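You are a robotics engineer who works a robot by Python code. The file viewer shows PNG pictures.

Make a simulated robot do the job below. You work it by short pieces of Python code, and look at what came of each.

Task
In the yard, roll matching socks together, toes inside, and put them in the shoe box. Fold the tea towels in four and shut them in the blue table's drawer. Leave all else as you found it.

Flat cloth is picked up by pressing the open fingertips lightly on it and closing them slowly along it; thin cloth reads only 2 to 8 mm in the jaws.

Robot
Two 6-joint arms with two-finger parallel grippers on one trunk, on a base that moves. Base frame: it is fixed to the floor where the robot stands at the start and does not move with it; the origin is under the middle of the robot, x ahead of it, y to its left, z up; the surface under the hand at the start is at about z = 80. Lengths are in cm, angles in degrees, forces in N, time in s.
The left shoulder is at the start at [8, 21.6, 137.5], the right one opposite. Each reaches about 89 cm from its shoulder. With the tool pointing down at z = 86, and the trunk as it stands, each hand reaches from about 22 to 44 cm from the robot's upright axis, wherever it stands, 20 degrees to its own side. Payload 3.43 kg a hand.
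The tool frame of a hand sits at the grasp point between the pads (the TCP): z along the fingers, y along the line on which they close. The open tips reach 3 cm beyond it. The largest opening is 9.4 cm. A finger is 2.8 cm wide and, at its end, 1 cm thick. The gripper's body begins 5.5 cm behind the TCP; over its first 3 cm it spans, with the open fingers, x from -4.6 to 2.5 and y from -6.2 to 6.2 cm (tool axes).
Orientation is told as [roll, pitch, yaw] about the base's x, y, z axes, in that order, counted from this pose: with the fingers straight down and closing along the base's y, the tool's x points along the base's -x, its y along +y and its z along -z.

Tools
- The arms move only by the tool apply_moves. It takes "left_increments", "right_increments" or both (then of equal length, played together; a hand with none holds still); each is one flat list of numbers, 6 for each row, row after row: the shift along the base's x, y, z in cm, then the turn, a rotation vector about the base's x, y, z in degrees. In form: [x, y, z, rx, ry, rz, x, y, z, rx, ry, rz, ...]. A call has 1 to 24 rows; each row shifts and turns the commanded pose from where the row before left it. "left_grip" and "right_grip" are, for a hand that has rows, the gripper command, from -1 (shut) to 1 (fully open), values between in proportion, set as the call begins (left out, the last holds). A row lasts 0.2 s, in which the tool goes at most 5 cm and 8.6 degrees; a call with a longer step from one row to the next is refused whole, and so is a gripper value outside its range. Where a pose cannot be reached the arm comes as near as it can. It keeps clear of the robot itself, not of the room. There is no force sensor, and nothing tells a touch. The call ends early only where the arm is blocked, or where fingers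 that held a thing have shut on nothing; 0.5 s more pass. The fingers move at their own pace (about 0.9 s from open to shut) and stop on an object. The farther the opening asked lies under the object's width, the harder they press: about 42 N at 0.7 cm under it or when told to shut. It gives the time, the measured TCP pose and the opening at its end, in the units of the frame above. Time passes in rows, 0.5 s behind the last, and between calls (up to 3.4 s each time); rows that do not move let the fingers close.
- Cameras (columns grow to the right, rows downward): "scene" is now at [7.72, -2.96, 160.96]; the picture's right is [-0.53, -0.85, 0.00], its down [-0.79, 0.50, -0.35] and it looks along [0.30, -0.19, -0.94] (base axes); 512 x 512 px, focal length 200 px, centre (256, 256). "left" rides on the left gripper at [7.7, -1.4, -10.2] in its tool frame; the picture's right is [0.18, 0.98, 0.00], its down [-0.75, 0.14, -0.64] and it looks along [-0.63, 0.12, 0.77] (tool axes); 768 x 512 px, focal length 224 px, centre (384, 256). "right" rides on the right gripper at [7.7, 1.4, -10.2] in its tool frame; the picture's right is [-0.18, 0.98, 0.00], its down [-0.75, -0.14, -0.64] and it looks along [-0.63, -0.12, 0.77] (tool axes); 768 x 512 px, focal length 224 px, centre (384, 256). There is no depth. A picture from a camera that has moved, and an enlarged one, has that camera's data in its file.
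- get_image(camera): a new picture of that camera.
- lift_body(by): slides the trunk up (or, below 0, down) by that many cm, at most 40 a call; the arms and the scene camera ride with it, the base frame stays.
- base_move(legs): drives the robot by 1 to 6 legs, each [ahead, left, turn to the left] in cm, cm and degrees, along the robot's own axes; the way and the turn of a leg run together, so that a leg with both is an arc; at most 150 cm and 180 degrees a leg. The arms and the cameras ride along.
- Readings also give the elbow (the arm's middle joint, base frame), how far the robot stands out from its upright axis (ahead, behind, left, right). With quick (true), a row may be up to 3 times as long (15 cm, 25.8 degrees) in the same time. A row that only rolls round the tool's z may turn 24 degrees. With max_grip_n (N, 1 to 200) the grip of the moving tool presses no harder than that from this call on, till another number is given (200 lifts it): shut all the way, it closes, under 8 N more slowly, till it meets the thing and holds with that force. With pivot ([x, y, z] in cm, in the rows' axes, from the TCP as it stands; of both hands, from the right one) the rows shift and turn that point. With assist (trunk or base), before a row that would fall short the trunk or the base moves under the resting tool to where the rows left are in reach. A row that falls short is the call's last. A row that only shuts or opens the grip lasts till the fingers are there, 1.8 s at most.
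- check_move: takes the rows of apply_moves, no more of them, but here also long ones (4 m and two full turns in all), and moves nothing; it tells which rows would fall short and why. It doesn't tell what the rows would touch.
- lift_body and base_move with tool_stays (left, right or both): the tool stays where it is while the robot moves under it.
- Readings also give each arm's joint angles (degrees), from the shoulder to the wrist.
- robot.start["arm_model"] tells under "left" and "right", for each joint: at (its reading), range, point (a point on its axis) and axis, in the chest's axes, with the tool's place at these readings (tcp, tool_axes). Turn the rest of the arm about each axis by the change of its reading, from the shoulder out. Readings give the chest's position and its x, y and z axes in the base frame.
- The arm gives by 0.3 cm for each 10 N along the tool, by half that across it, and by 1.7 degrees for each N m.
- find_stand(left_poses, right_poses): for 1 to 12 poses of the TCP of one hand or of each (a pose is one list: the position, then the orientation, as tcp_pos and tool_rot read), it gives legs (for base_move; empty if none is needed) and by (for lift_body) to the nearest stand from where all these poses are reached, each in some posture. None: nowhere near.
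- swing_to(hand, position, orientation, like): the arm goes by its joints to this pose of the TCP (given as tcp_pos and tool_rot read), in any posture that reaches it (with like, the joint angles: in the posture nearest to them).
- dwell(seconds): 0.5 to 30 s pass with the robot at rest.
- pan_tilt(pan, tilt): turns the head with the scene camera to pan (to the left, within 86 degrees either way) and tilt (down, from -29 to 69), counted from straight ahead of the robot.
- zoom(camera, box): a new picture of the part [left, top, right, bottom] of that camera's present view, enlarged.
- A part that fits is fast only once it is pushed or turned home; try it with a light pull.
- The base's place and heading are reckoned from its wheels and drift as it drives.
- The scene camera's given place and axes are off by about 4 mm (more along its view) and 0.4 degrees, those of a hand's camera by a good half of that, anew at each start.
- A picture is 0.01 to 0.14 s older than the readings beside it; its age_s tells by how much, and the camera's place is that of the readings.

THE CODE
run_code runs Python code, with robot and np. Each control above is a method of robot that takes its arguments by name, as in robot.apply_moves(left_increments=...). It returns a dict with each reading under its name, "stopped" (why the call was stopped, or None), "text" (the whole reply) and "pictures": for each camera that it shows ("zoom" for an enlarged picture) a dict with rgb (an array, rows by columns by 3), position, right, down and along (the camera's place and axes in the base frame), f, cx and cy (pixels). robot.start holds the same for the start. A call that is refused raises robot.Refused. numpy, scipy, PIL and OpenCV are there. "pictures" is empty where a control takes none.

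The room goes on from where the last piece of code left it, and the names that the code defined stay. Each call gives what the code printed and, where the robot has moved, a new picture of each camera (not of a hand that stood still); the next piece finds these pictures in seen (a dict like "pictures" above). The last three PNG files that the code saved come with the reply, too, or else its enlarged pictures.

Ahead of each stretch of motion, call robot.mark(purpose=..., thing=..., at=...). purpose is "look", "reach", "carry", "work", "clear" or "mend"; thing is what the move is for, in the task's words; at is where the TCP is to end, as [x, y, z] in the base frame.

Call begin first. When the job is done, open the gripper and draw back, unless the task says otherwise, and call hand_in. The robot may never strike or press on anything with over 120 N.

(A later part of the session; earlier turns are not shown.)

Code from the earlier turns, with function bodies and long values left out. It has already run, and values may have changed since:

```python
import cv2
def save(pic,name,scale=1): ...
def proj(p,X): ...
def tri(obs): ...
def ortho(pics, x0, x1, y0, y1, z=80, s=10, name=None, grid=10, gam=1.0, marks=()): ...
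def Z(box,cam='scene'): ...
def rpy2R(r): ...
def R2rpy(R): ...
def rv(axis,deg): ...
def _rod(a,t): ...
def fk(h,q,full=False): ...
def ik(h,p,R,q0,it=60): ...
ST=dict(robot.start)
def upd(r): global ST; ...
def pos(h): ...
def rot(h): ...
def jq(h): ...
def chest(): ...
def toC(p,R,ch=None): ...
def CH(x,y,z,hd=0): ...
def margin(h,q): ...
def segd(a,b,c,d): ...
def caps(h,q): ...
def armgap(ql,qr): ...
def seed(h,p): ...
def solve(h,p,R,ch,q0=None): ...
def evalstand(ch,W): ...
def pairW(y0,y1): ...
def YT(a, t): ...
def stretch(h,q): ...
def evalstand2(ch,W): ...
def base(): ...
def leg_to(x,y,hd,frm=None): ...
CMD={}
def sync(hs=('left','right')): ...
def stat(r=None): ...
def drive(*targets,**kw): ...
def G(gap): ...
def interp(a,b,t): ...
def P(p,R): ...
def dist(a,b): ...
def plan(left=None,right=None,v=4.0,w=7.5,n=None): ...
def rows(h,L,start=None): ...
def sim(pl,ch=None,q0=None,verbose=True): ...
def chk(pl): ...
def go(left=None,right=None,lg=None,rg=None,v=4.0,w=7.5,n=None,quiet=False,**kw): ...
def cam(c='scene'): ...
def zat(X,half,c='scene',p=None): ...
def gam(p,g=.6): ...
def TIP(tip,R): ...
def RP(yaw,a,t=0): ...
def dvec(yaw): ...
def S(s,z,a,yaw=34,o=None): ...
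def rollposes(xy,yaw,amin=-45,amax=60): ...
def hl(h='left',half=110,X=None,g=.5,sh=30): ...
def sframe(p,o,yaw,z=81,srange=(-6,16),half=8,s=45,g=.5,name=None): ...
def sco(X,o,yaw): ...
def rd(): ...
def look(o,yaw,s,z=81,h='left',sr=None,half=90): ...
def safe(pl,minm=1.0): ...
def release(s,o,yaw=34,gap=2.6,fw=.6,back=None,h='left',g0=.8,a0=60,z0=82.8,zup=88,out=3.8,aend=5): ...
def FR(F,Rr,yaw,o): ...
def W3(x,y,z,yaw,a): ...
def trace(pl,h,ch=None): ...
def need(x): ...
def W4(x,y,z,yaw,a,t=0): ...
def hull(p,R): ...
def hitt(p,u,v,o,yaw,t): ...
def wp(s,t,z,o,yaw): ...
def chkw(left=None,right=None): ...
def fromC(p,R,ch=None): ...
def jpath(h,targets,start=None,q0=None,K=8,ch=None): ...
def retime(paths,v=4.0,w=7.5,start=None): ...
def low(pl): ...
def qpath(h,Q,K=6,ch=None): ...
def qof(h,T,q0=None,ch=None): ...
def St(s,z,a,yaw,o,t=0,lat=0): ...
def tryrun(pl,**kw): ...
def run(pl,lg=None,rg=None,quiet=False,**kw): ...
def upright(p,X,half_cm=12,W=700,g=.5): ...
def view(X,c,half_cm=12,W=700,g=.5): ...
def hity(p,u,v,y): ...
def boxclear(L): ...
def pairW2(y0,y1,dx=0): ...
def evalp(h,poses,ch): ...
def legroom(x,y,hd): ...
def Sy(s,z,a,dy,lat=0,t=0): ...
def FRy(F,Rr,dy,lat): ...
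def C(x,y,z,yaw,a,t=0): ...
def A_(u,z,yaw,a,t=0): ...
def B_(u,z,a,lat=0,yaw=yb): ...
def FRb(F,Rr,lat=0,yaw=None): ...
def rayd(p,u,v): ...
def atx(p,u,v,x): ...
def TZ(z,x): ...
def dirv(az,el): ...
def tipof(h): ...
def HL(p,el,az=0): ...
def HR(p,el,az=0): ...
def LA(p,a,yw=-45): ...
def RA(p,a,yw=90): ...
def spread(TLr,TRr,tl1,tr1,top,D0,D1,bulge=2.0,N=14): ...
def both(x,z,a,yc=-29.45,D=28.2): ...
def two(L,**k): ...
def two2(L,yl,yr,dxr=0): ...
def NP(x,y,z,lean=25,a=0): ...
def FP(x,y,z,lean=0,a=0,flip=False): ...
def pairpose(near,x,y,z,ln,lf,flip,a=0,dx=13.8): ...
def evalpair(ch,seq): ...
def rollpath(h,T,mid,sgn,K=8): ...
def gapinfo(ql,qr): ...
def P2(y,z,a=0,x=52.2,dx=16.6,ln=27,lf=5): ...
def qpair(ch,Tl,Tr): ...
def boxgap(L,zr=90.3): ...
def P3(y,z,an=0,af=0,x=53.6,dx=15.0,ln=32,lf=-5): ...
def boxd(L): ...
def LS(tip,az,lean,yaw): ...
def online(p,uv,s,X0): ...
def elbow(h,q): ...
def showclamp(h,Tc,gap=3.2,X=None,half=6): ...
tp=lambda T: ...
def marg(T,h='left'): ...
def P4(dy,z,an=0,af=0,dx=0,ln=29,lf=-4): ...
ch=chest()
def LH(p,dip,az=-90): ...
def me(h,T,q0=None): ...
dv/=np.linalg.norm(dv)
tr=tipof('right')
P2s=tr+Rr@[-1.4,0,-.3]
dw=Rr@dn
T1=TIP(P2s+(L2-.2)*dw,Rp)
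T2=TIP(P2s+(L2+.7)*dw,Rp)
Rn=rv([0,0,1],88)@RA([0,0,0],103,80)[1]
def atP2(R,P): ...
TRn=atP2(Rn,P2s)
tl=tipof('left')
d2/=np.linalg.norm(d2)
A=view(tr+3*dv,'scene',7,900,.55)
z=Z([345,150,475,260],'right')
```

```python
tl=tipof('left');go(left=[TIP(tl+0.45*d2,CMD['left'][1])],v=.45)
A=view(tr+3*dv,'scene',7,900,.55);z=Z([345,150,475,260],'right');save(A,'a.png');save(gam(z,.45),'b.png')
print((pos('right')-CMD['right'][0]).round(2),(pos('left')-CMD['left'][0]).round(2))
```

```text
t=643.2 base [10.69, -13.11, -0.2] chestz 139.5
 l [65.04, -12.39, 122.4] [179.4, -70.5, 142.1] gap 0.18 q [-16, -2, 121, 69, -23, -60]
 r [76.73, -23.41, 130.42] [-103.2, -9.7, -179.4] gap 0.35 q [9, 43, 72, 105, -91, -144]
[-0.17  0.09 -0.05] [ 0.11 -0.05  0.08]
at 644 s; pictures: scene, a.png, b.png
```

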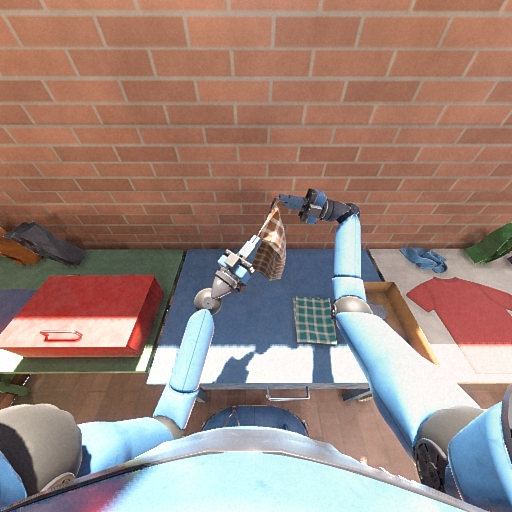

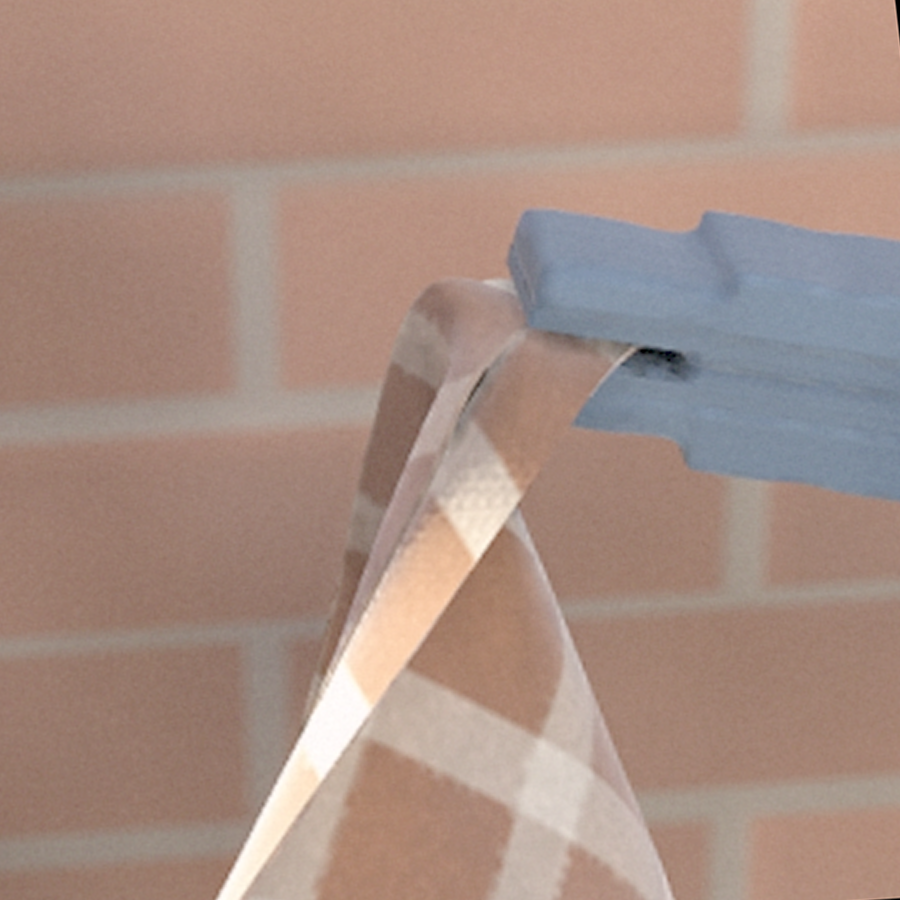

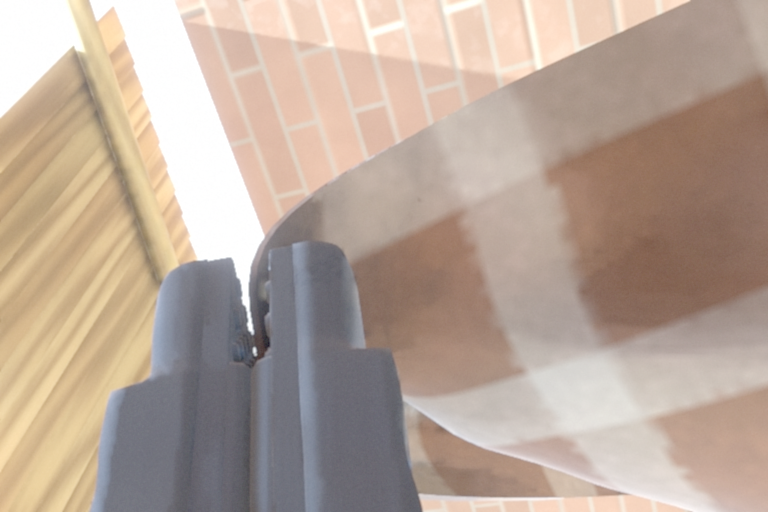

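```python
tl=tipof('left');TRb=atP2(rv([0,0,1],76)@RA([0,0,0],74,80)[1],P2s)
run(safe(plan([TIP(tl-2.8*d2,CMD['left'][1])],[TRb],v=1.2,w=5)))
A=view(tr+3*dv,'scene',7,900,.55);z=Z([345,150,475,260],'right');save(A,'a.png');save(gam(z,.45),'b.png')
```

```text
t=645.6 base [10.69, -13.11, -0.2] chestz 139.5
 l [66.81, -14.1, 123.24] [179.6, -70.6, 141.9] gap 0.18 q [-18, 2, 118, 63, -22, -55]
 r [76.26, -23.94, 131.91] [-73.8, -9.5, 163.1] gap 0.31 q [9, 46, 91, 75, -98, -124]
at 648 s; pictures: scene, right, left, a.png, b.png
```

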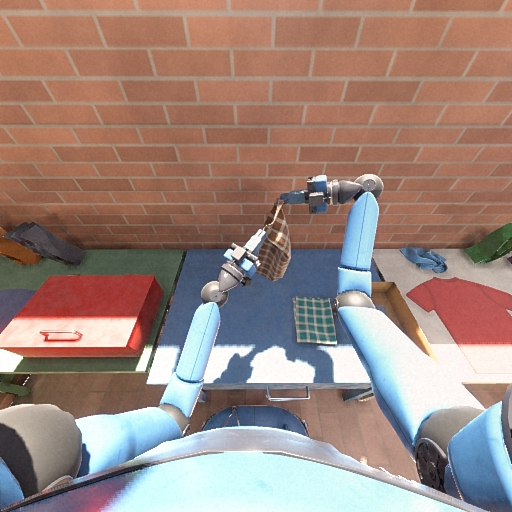

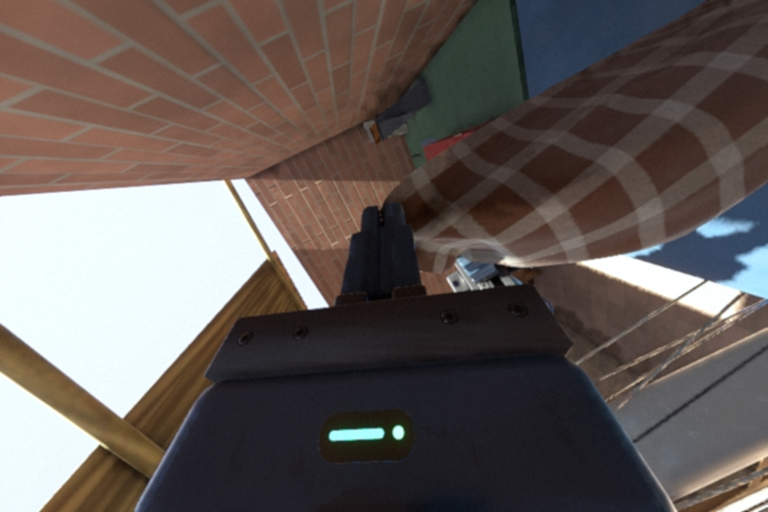

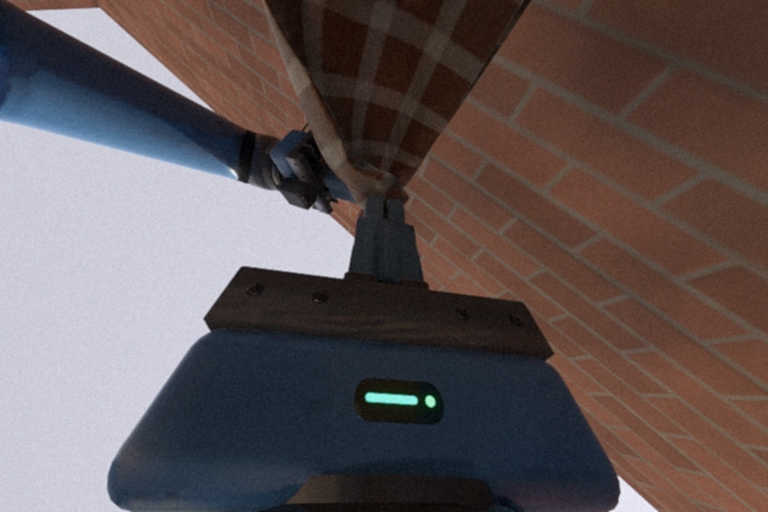

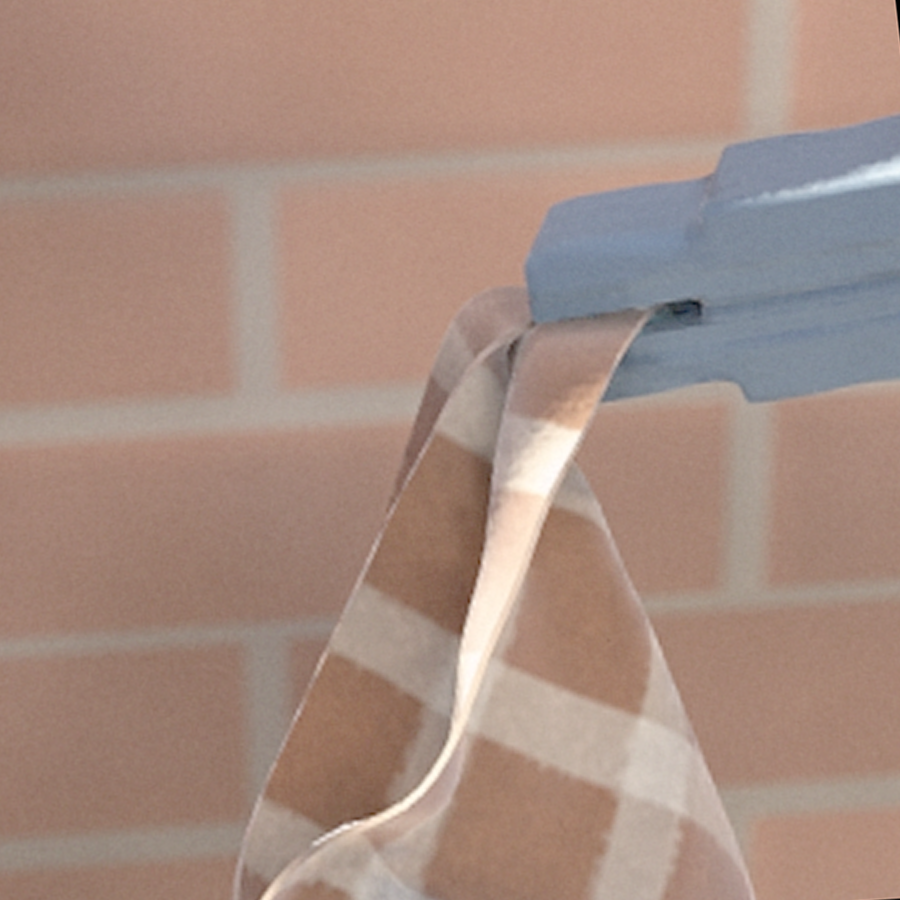

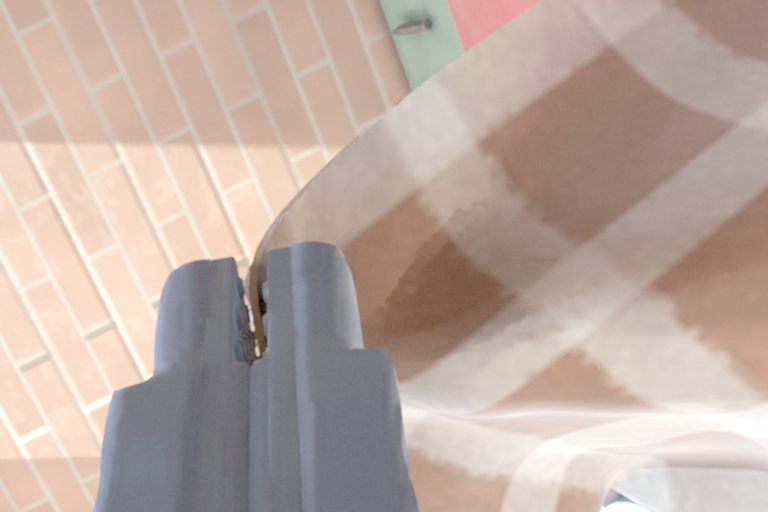

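```python
def SL(p,a,t=-30): return TIP(p,rv([0,1,0],-a)@rv([1,0,0],t)@YT(-90,0))
def SR(p,a,t=8): return TIP(p,rv([0,1,0],-a)@rv([1,0,0],t)@YT(90,0))
go(right=[CMD['right']],n=[1],max_grip_n=200,quiet=True);print(ST['right_finger_gap'])
ysl,ysr=-13.6,-26.2
TL,TR=SL([77,ysl,125],55),SR([77,ysr,125],55);print(me('left',TL),me('right',TR))
tl0,tr0=tipof('left'),tipof('right');v0=tl0-tr0;v1=np.array([0,ysl-ysr,0.]);Lq=[];Rq=[]
for t in np.linspace(0,1,15)[1:]:
    r_=tr0+(tp(TR)-tr0)*t;v=v0*(1-t)+v1*t;v*=(np.linalg.norm(v0)*(1-t)+np.linalg.norm(v1)*t-.6*np.sin(np.pi*t))/np.linalg.norm(v)
    Rq.append(TIP(r_,interp(CMD['right'],TR,t)[1]));Lq.append(TIP(r_+v,interp(CMD['left'],TL,t)[1]))
pl=retime({'left':Lq,'right':Rq},v=3,w=7.5);sim(pl)
print([round(float(np.linalg.norm(tp(a)-(tp(b)+b[1]@[-1.4,0,-.3]))),1) for a,b in zip(pl['left'],pl['right'])])
```

```text
0.2
(0.0, array([-14.,  34., 115.,  18., -90., -81.])) (0.0, array([  -7.,   33.,  123.,    2., -100.,  -85.]))
sim rows 12 {'left': 'err 0.0 margin 25 step 7 q [-14  34 115  18 -90 -81]', 'right': 'err 0.0 margin 15 step 7 q [  -7   33  123    2 -100  -85]'} armgap 8.8
[10.7, 10.6, 10.6, 10.5, 10.5, 10.5, 10.5, 10.6, 10.7, 10.9, 11.1, 11.3]
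at 648 s; pictures: scene
```

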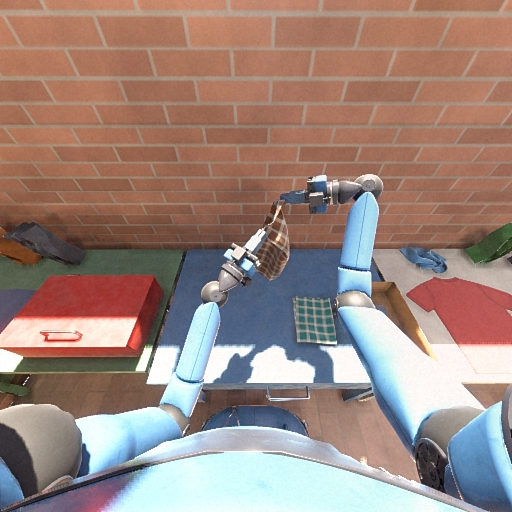

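```python
robot.mark(purpose='work',thing='brown tea towel, spread it doubled lengthwise',at=[float(v) for v in TR[0]])
run(safe(pl));robot.dwell(seconds=1.5)
save(view([78,-20,108],'scene',20,1000,.55),'a.png')
a=view([78,-17,104],'left',22,800,.42);b=view([78,-24,104],'right',22,800,.42);save(np.hstack([a['rgb'],b['rgb']]),'b.png')
```

```text
t=652.0 base [10.69, -13.11, -0.2] chestz 139.5
 l [74.89, -12.01, 126.36] [58.8, -16.8, -115.2] gap 0.18 q [-14, 33, 116, 18, -90, -81]
 r [74.53, -26.67, 126.73] [-55.4, -4.5, 96.8] gap 0.2 q [-7, 33, 123, 2, -100, -86]
at 654 s; pictures: scene, right, left, a.png, b.png
```

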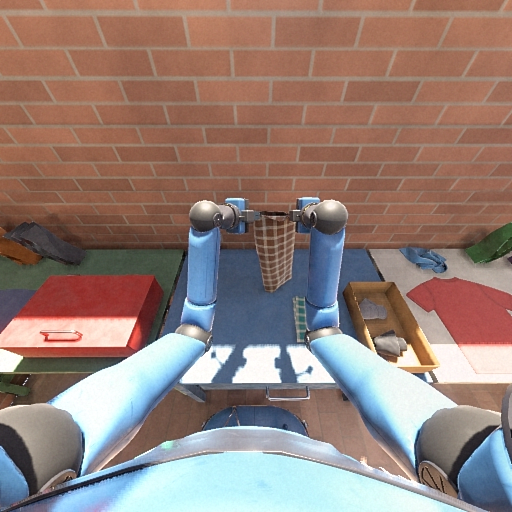

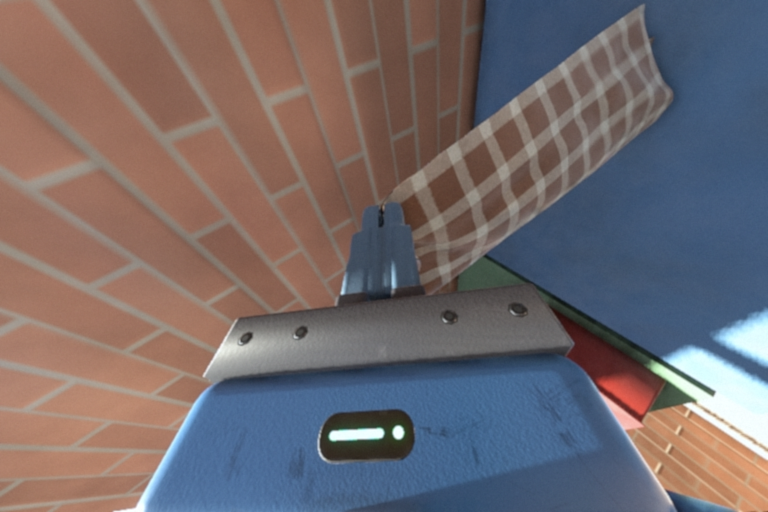

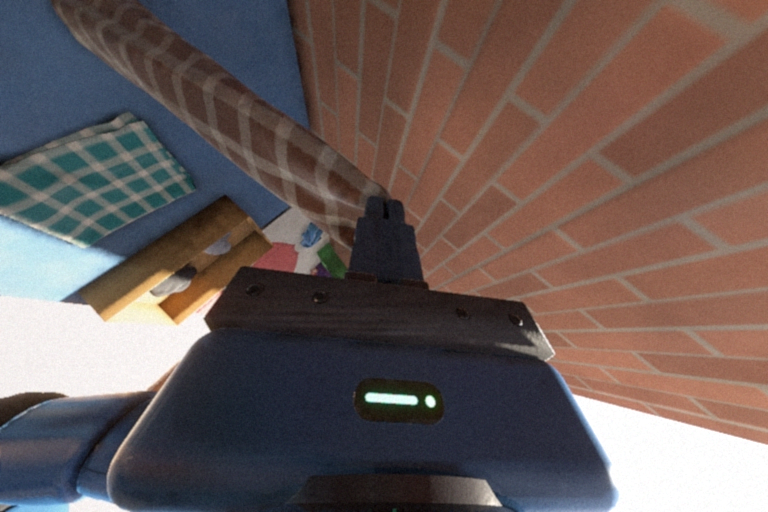

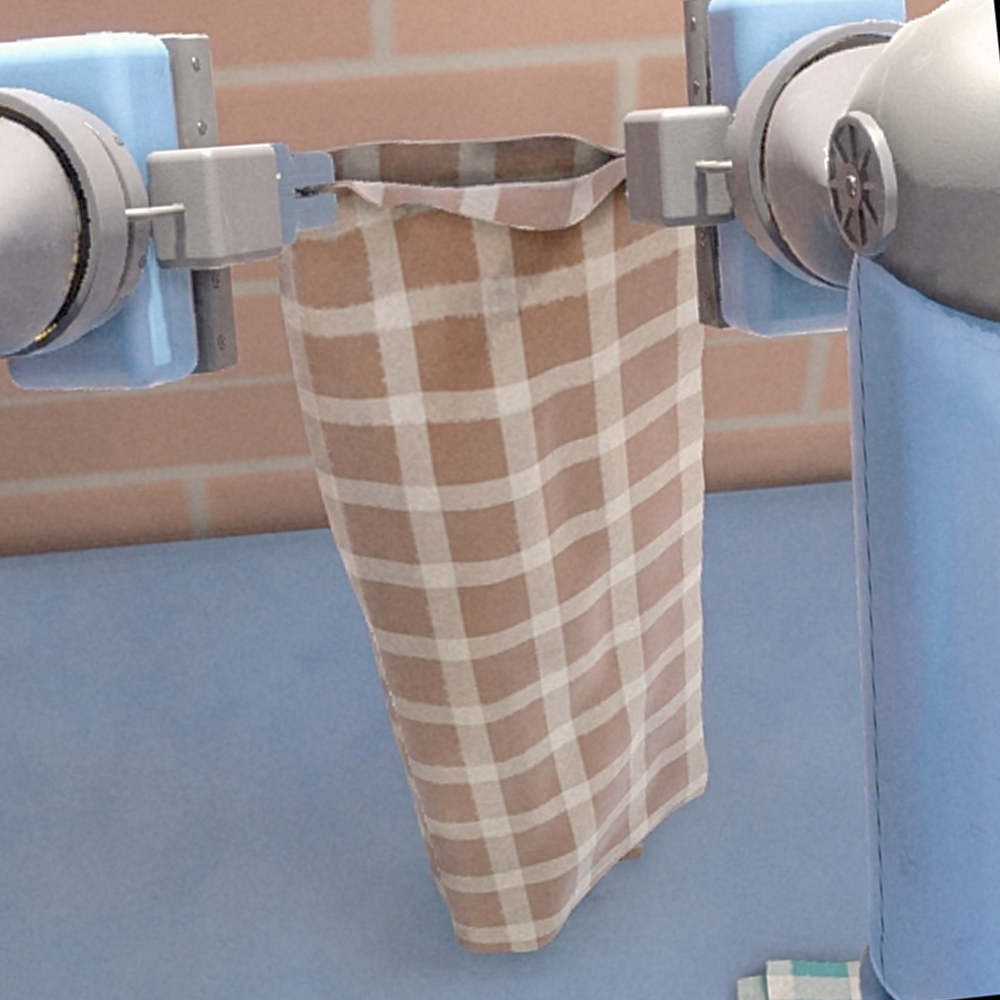

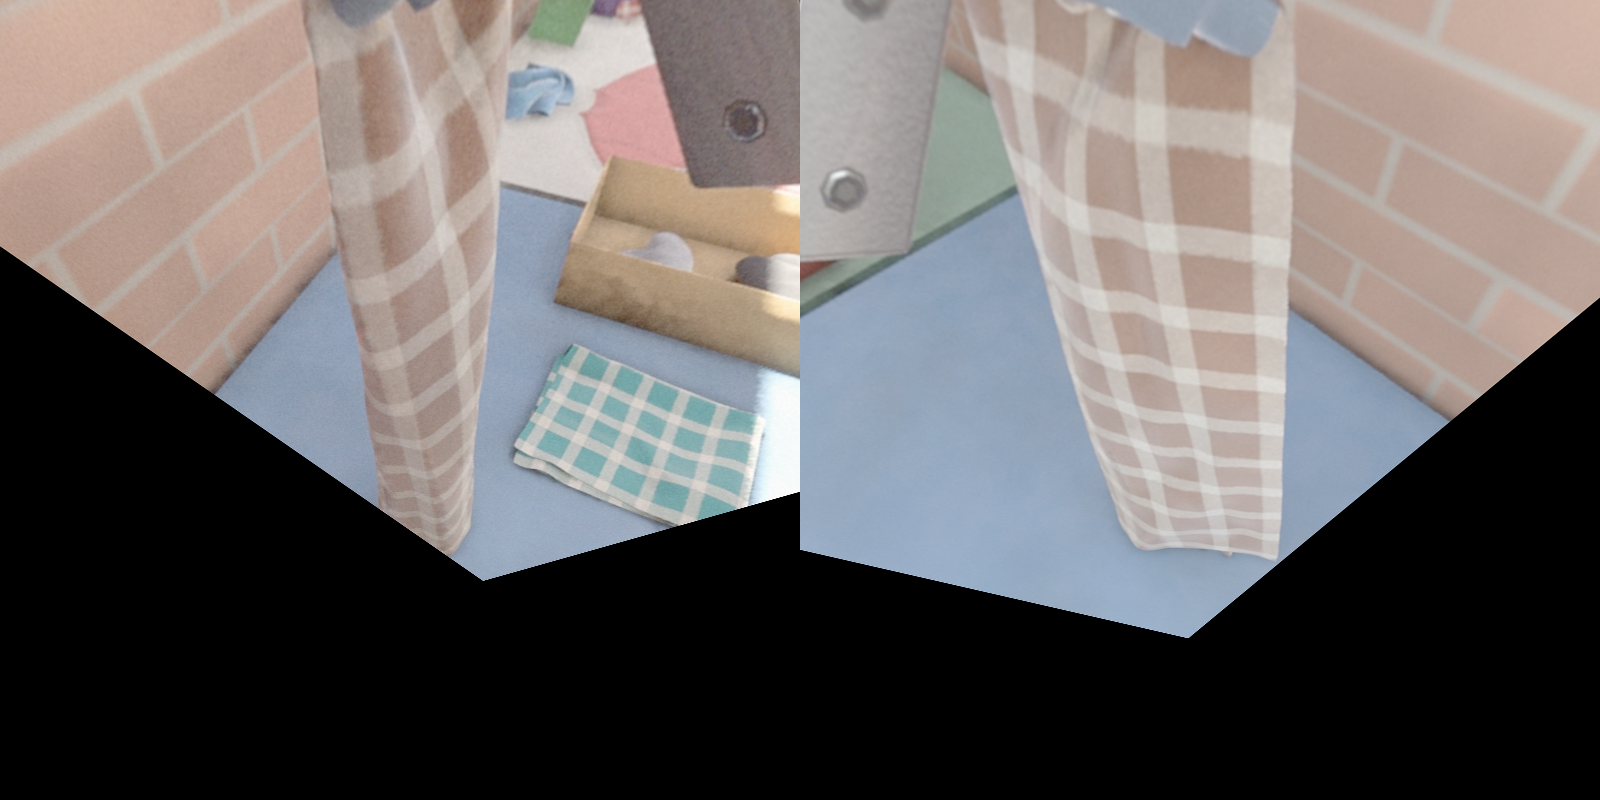

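```python
A=view([78,-20,108],'scene',20,1000,.55);pR=cam('right')
print(tri([(A,708,787),(pR,644,4)]),tri([(A,545,948),(pR,673,97)]),tri([(A,641,857),(pR,652,40)]))
ysl,ysr=-13.4,-26.3
def two3(W,tl=-40,tr=14,dxr=0): return [SL([x,ysl,z],a,tl) for x,z,a in W],[SR([x+dxr,ysr,z],a,tr) for x,z,a in W]
W=[(80,123.3,58),(76,121,62),(71,119.6,66),(66,115,66),(59.5,108,50),(50,100.3,25),(48,95.3,16),(58,88.3,0),(64,83.6,-17),(66,81.8,-22)]
L,R=two3(W)
for w_,a,b in zip(W,L,R): print(w_,me('left',a),me('right',b),evalpair(ch,[(a,b)]))
```

```text
(array([ 80.05912248, -30.66602353,  84.23994051]), [0.01, 0.01]) (array([ 73.25794959, -21.55646081,  82.17668806]), [0.01, 0.01]) (array([ 78.37663677, -27.08022119,  81.36094957]), [0.06, 0.06])
(80, 123.3, 58) (0.0, array([ -9.,  33., 107.,  33., -80., -91.])) (0.0, array([ -4.,  31., 117.,  11., -90., -88.])) (9.8, 25, -9)
(76, 121, 62) (0.0, array([ -9.,  24., 115.,  32., -76., -93.])) (0.0, array([ -4.,  21., 126.,  11., -85., -89.])) (9.8, 21, -9)
(71, 119.6, 66) (0.0, array([-11.,  14., 125.,  31., -73., -95.])) (0.0, array([ -5.,  11., 135.,  10., -80., -90.])) (9.8, 12, -11)
(66, 115, 66) (0.0, array([-13.,   3., 130.,  31., -67., -97.])) (0.0, array([ -6.,  -2., 140.,   9., -72., -91.])) (9.8, 7, -13)
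(59.5, 108, 50) (0.0, array([-14.,  -6., 133.,  30., -74., -88.])) (0.0, array([ -6.,  -9., 143.,   9., -83., -87.])) (9.8, 4, -14)
(50, 100.3, 25) (0.0, array([-16., -13., 134.,  32., -86., -75.])) (0.0, array([  -7.,  -14.,  144.,   11., -103.,  -81.])) (9.8, 3, -16)
(48, 95.3, 16) (0.0, array([-16., -15., 128.,  34., -87., -74.])) (0.0, array([  -6.,  -15.,  137.,   13., -104.,  -81.])) (9.8, 10, -16)
(58, 88.3, 0) (0.0, array([-10.,   6.,  95.,  39., -92., -75.])) (0.0, array([  -4.,    7.,  103.,   15., -108.,  -82.])) (9.8, 7, -10)
(64, 83.6, -17) (0.0, array([ -8.,  27.,  55.,  42., -92., -78.])) (0.0, array([  -3.,   28.,   62.,   15., -106.,  -83.])) (9.8, 9, -8)
(66, 81.8, -22) (0.0, array([ -7.,  41.,  25.,  43., -84., -86.])) (0.0, array([ -3.,  39.,  39.,  15., -98., -85.])) (9.8, 17, -7)
at 654 s; pictures: 1324_zoom.png
```

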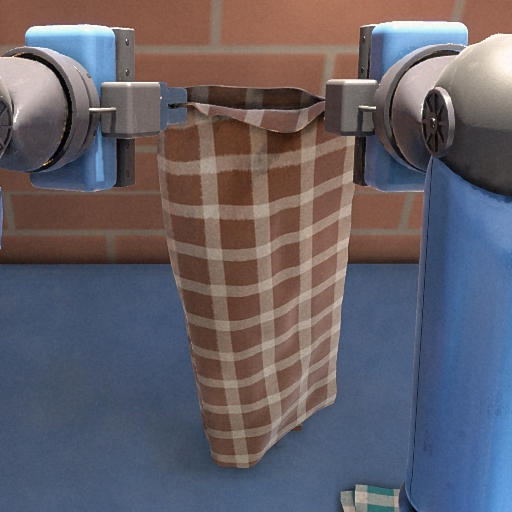

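```python
ysl,ysr=-11.0,-23.9
def two3(W,tl=-40,tr=14,dxr=0,dzr=0): return [SL([x,ysl,z],a,tl) for x,z,a in W],[SR([x+dxr,ysr,z+dzr],a,tr) for x,z,a in W]
L,R=two3([(81,124.6,58),(76.5,122,62),(71,119.8,66),(66,115.2,66),(59.5,108,50),(50,100.3,25)],dzr=-.5)
pl=safe(plan(L,R,v=[1.6,1.8,2.2,2.4,2.6,2.6],w=6));sim(pl)
robot.mark(purpose='work',thing='brown tea towel, lay it down for the cross fold',at=[float(v) for v in R[-1][0]])
run(pl)
ortho(zat([65,-18,80],60),45,90,-38,-2,80.3,24,'a.png',5,.6)
a=view([68,-12,81],'left',16,700,.45);b=view([68,-24,81],'right',16,700,.45);save(np.hstack([a['rgb'],b['rgb']]),'b.png')
```

```text
sim rows 22 {'left': 'err 0.0 margin 11 step 4 q [-11 -14 135  35 -89 -79]', 'right': 'err 0.0 margin 4 step 4 q [ -13  -14  143    8 -101  -76]'} armgap 9.4
t=658.8 base [10.69, -13.11, -0.2] chestz 139.5
 l [48.9, -8.99, 102.31] [31.2, -35.7, -109.3] gap 0.18 q [-11, -14, 135, 35, -89, -79]
 r [48.74, -24.7, 102.47] [-25.7, -12.7, 95.9] gap 0.2 q [-13, -14, 143, 8, -101, -76]
at 659 s; pictures: scene, right, left, a.png, b.png
```

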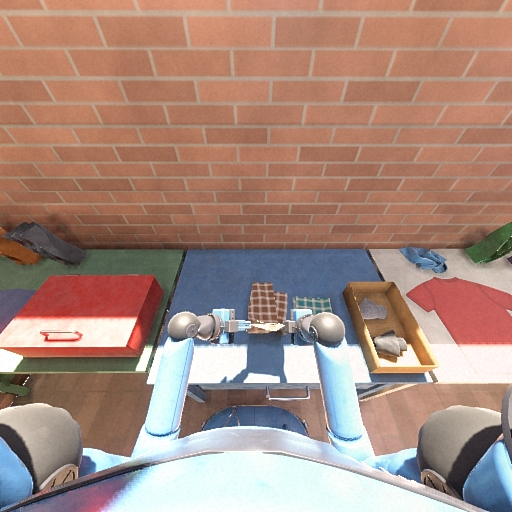

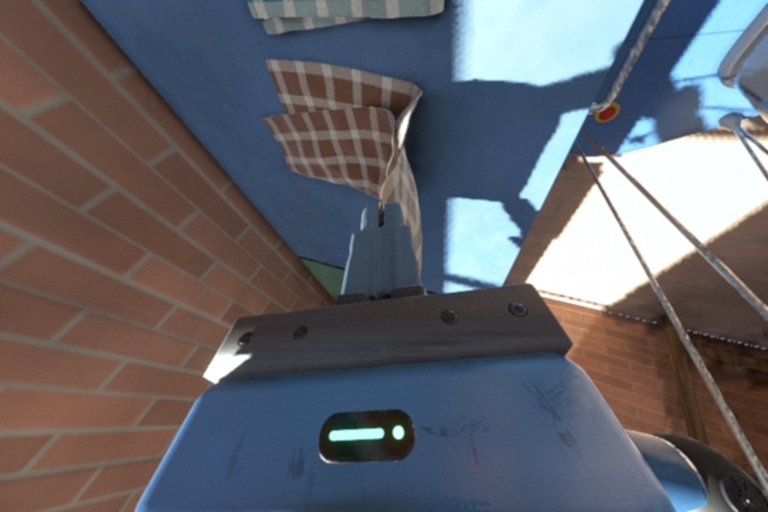

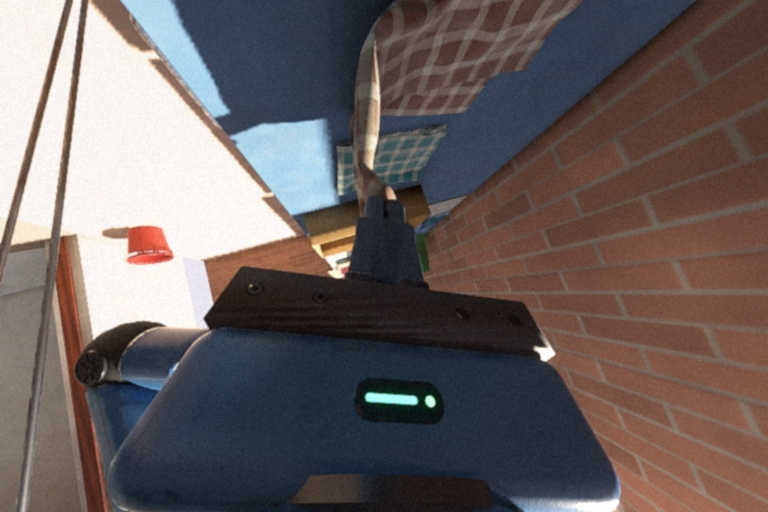

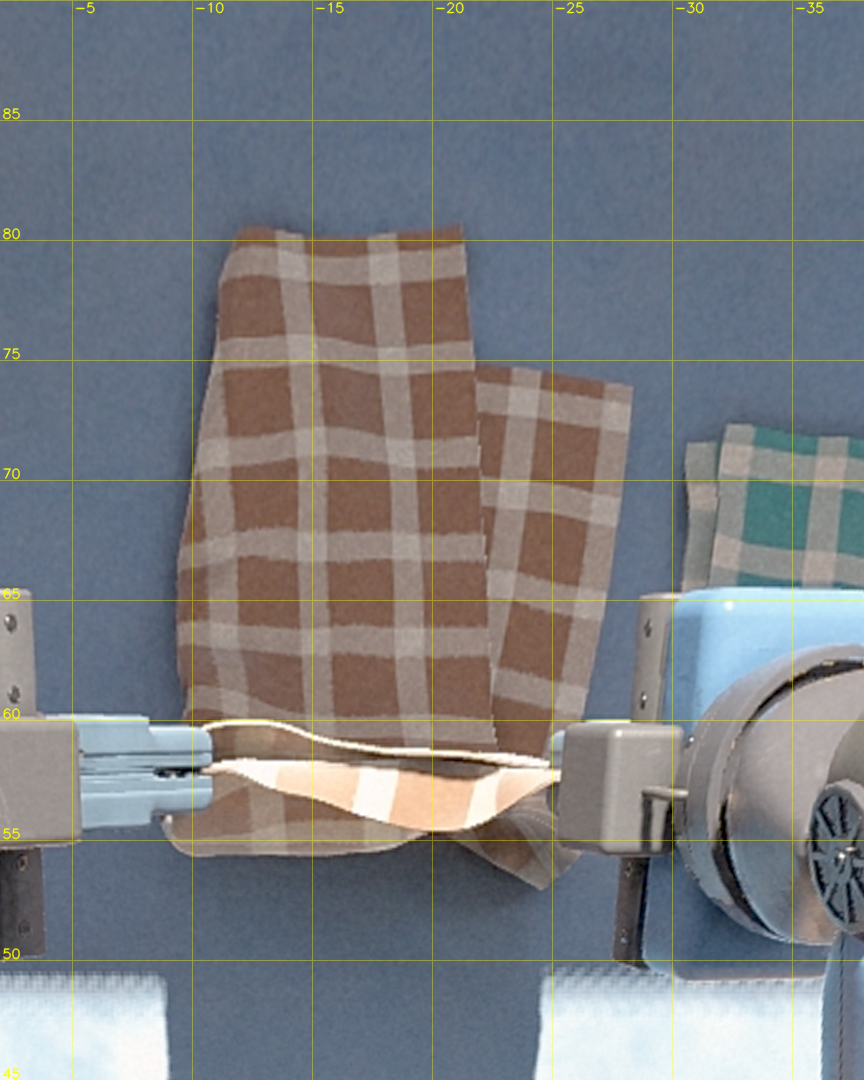

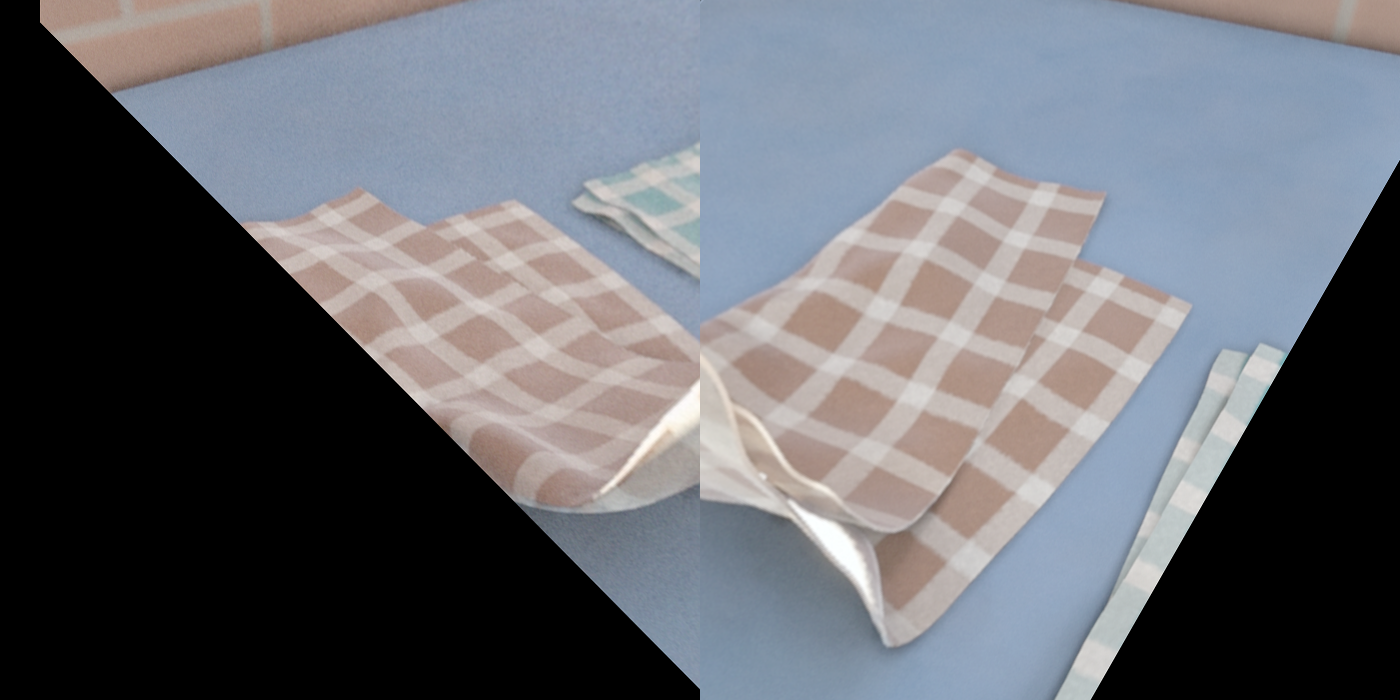

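```python
Tpress=SL([66,-19.6,79.75],4,-14);Tabove=SL([65,-18,85],4,-16)
robot.mark(purpose='mend',thing='brown tea towel, hold the top layer down',at=[float(v) for v in Tpress[0]])
back=(CMD['left'][0]-3.5*CMD['left'][1][:,2],CMD['left'][1])
go(left=[CMD['left'],back],lg=1.6,n=[2,1],quiet=True)
TRa=SR([51,-30,99],24,14)
pl=safe(plan([SL([57,-9,97],15,-28),Tabove],[SR([50.5,-27,99.5],24,14),TRa],v=3.6,w=7));sim(pl)
run(pl,lg=0)
ortho(zat([65,-18,80],60),45,90,-38,-2,80.3,20,'a.png',5,.6)
p=cam('right');im=gam(p,.6).copy();u,v=proj(p,[66,-19.6,80.3]);cv2.circle(im,(int(u),int(v)),3,(0,255,0),-1);save(im[0:300,150:600],'b.png',2.2)
```

```text
sim rows 8 {'left': 'err 0.0 margin 12 step 12 q [-24  22  76  13 -87 -66]', 'right': 'err 0.0 margin 5 step 3 q [   3  -13  141   16 -104  -89]'} armgap 13.0
t=663.6 base [10.69, -13.11, -0.2] chestz 139.5
 l [64.79, -17.22, 87.8] [4.5, -15.9, -91.1] gap 0.0 q [-24, 22, 76, 13, -87, -66]
 r [49.8, -30.76, 101.71] [-24.7, -12.9, 95.7] gap 0.2 q [3, -13, 141, 16, -104, -89]
at 664 s; pictures: scene, right, left, a.png, b.png
```

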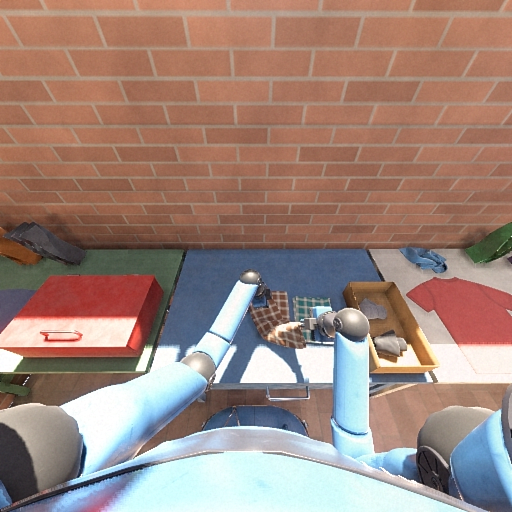

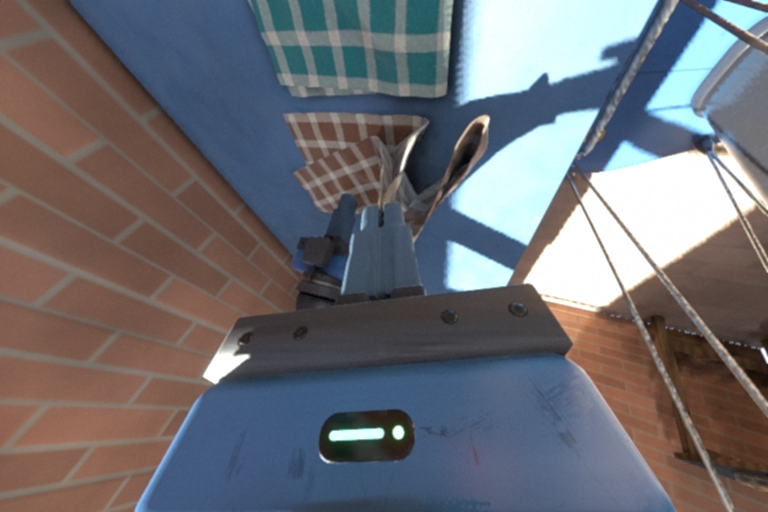

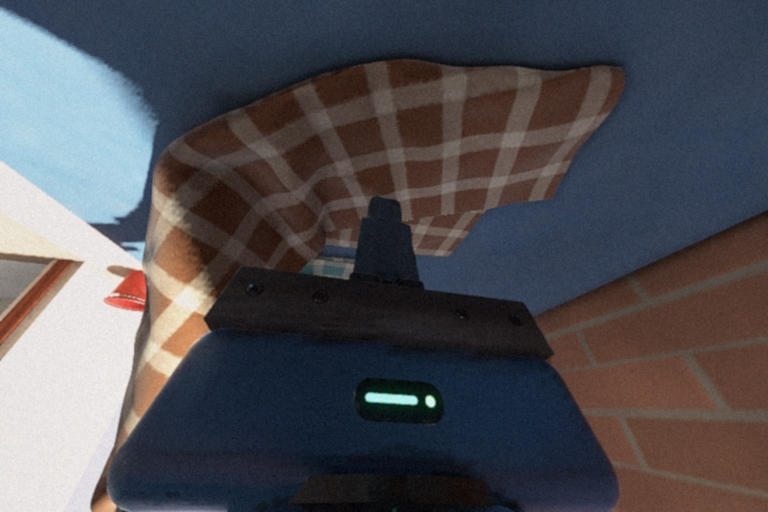

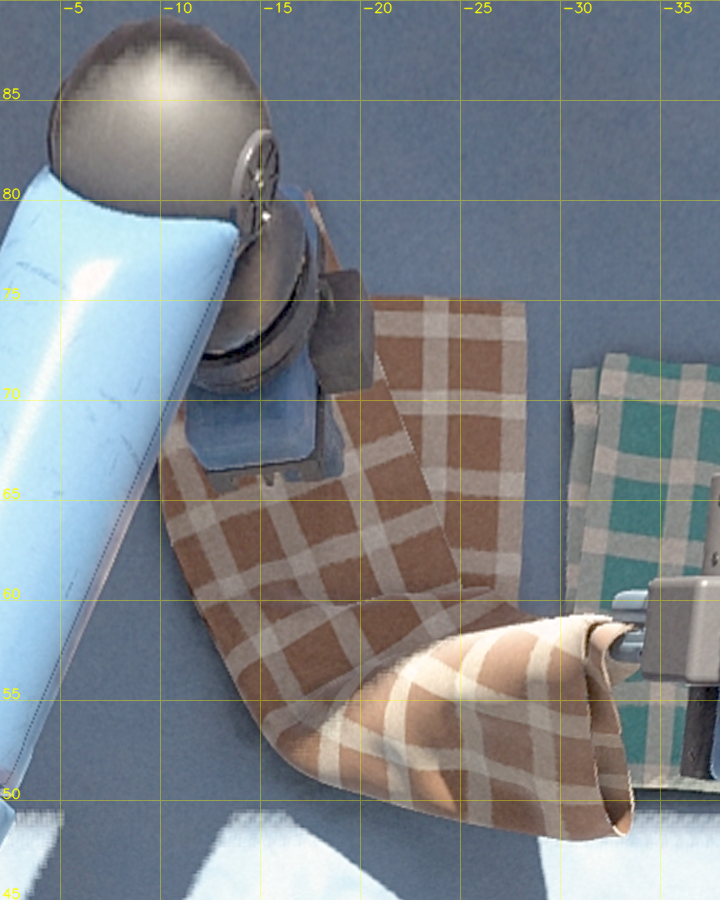

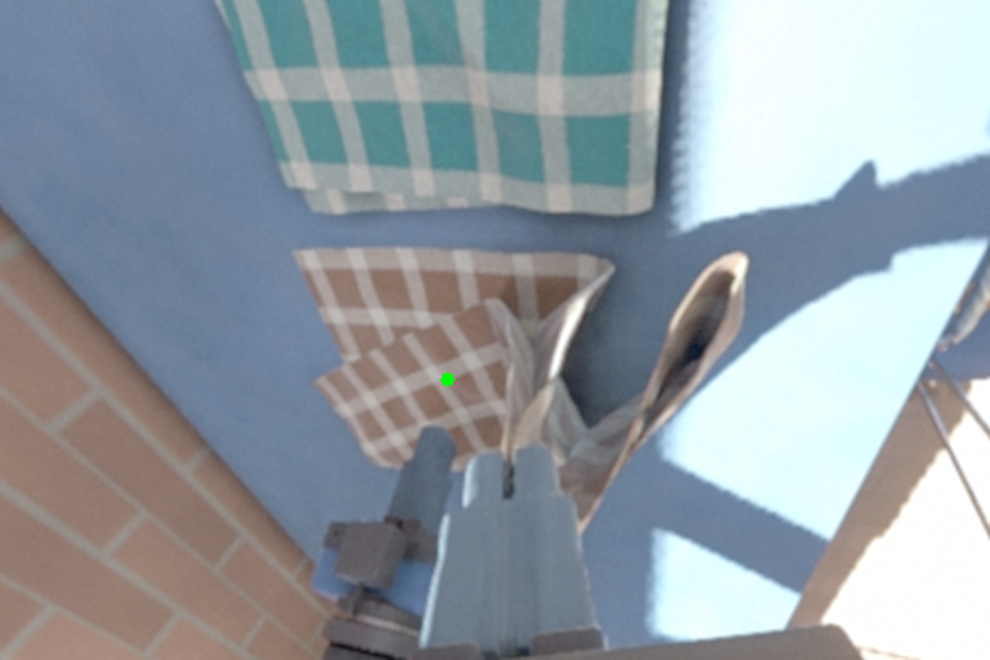

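```python
go(left=[Tpress],v=2.2,quiet=True);print((pos('left')-Tpress[0]).round(2))
Pp=np.array([66,-19.6,80.2]);T1=SR([52,-35,101.8],27,22);T2=SR([52.3,-36.6,102.9],28,24)
print([round(float(np.linalg.norm(tp(T)-Pp)),1) for T in(T1,T2)],me('right',T2))
run(safe(plan(right=[T1,T2],v=[1.6,.7],w=5)),max_grip_n=5)
print((pos('left')-Tpress[0]).round(2),(pos('right')-T2[0]).round(2))
save(view([56,-28,94],'scene',16,900,.55),'a.png')
```

```text
[0.04 0.04 0.82]
[30.0, 31.5] (0.0, array([  27.,   -6.,  138.,   37., -113., -102.]))
t=667.5 base [10.68, -13.11, -0.2] chestz 139.5
 l [65.88, -18.88, 83.47] [4.4, -13.8, -91.1] gap 0.0 q [-26, 26, 60, 11, -77, -66]
 r [50.81, -37.86, 105.37] [-30.6, -21.1, 102.0] gap 0.22 q [27, -6, 138, 38, -113, -102]
[ 0.08 -0.01  0.82] [-0.2  -0.04  0.05]
at 669 s; pictures: scene, right, left, a.png
```

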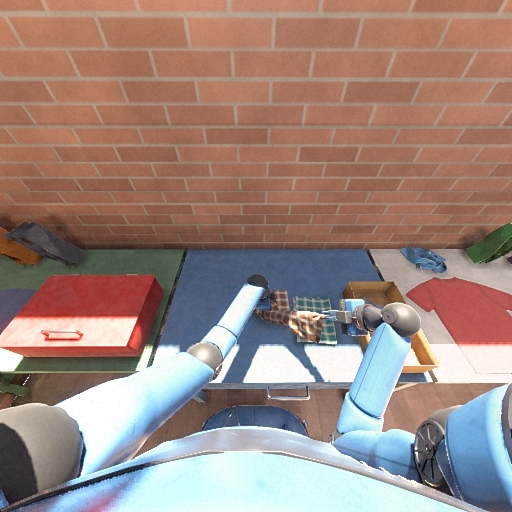

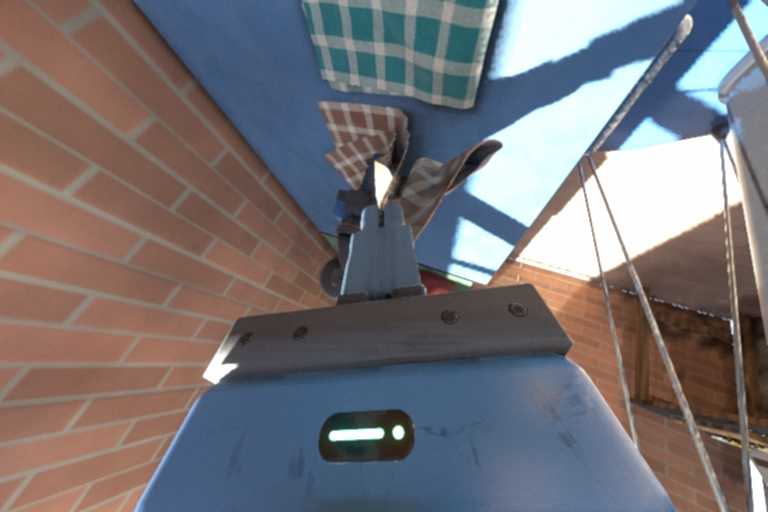

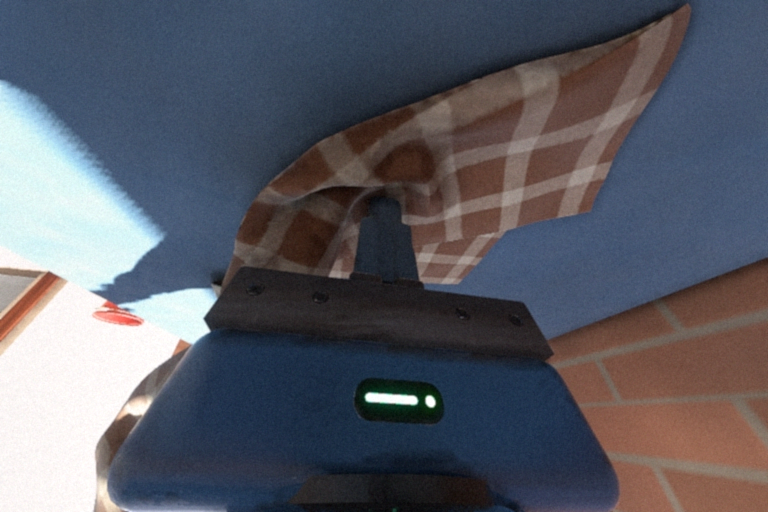

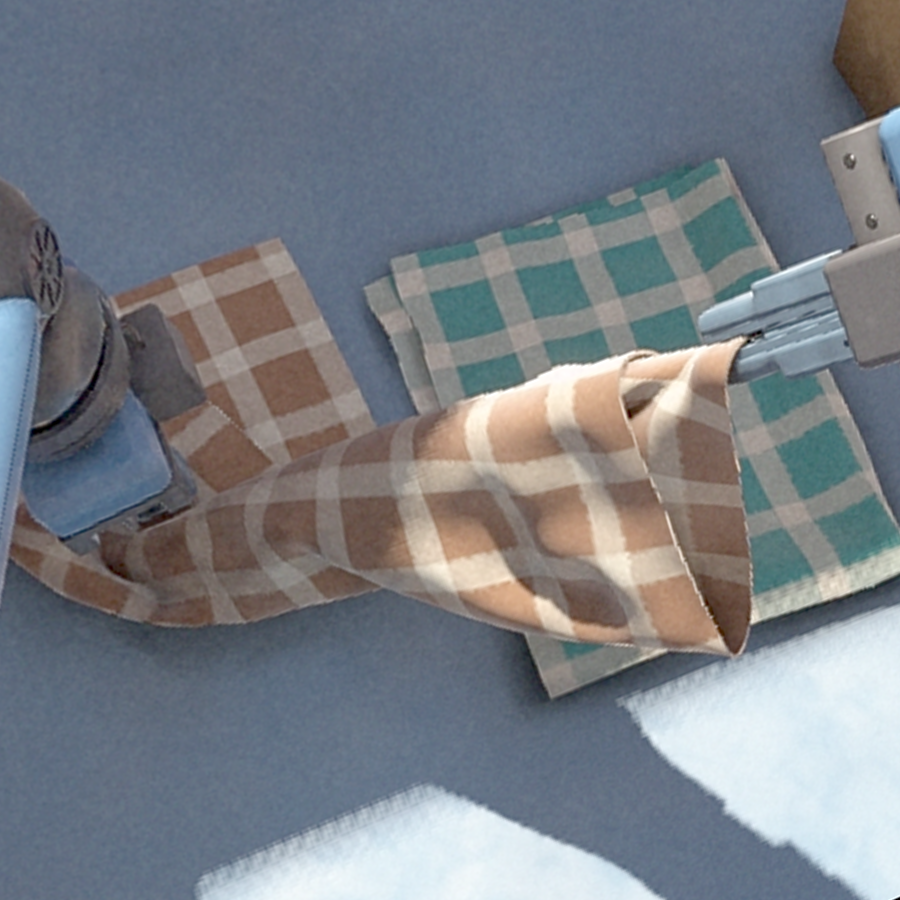

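```python
import inspect
stat()
a=robot.get_image(camera='scene')['pictures']['scene']; b=robot.get_image(camera='right')['pictures']['right']; c=robot.get_image(camera='left')['pictures']['left']
from PIL import Image
Image.fromarray(a['rgb']).resize((1024,1024)).save('s.png');Image.fromarray(b['rgb']).save('r.png');Image.fromarray(c['rgb']).save('l.png')
```

```text
t=667.5 base [10.68, -13.11, -0.2] chestz 139.5
 l [65.88, -18.88, 83.47] [4.4, -13.8, -91.1] gap 0.0 q [-26, 26, 60, 11, -77, -66]
 r [50.81, -37.86, 105.37] [-30.6, -21.1, 102.0] gap 0.22 q [27, -6, 138, 38, -113, -102]
at 670 s; pictures: s.png, r.png, l.png
```

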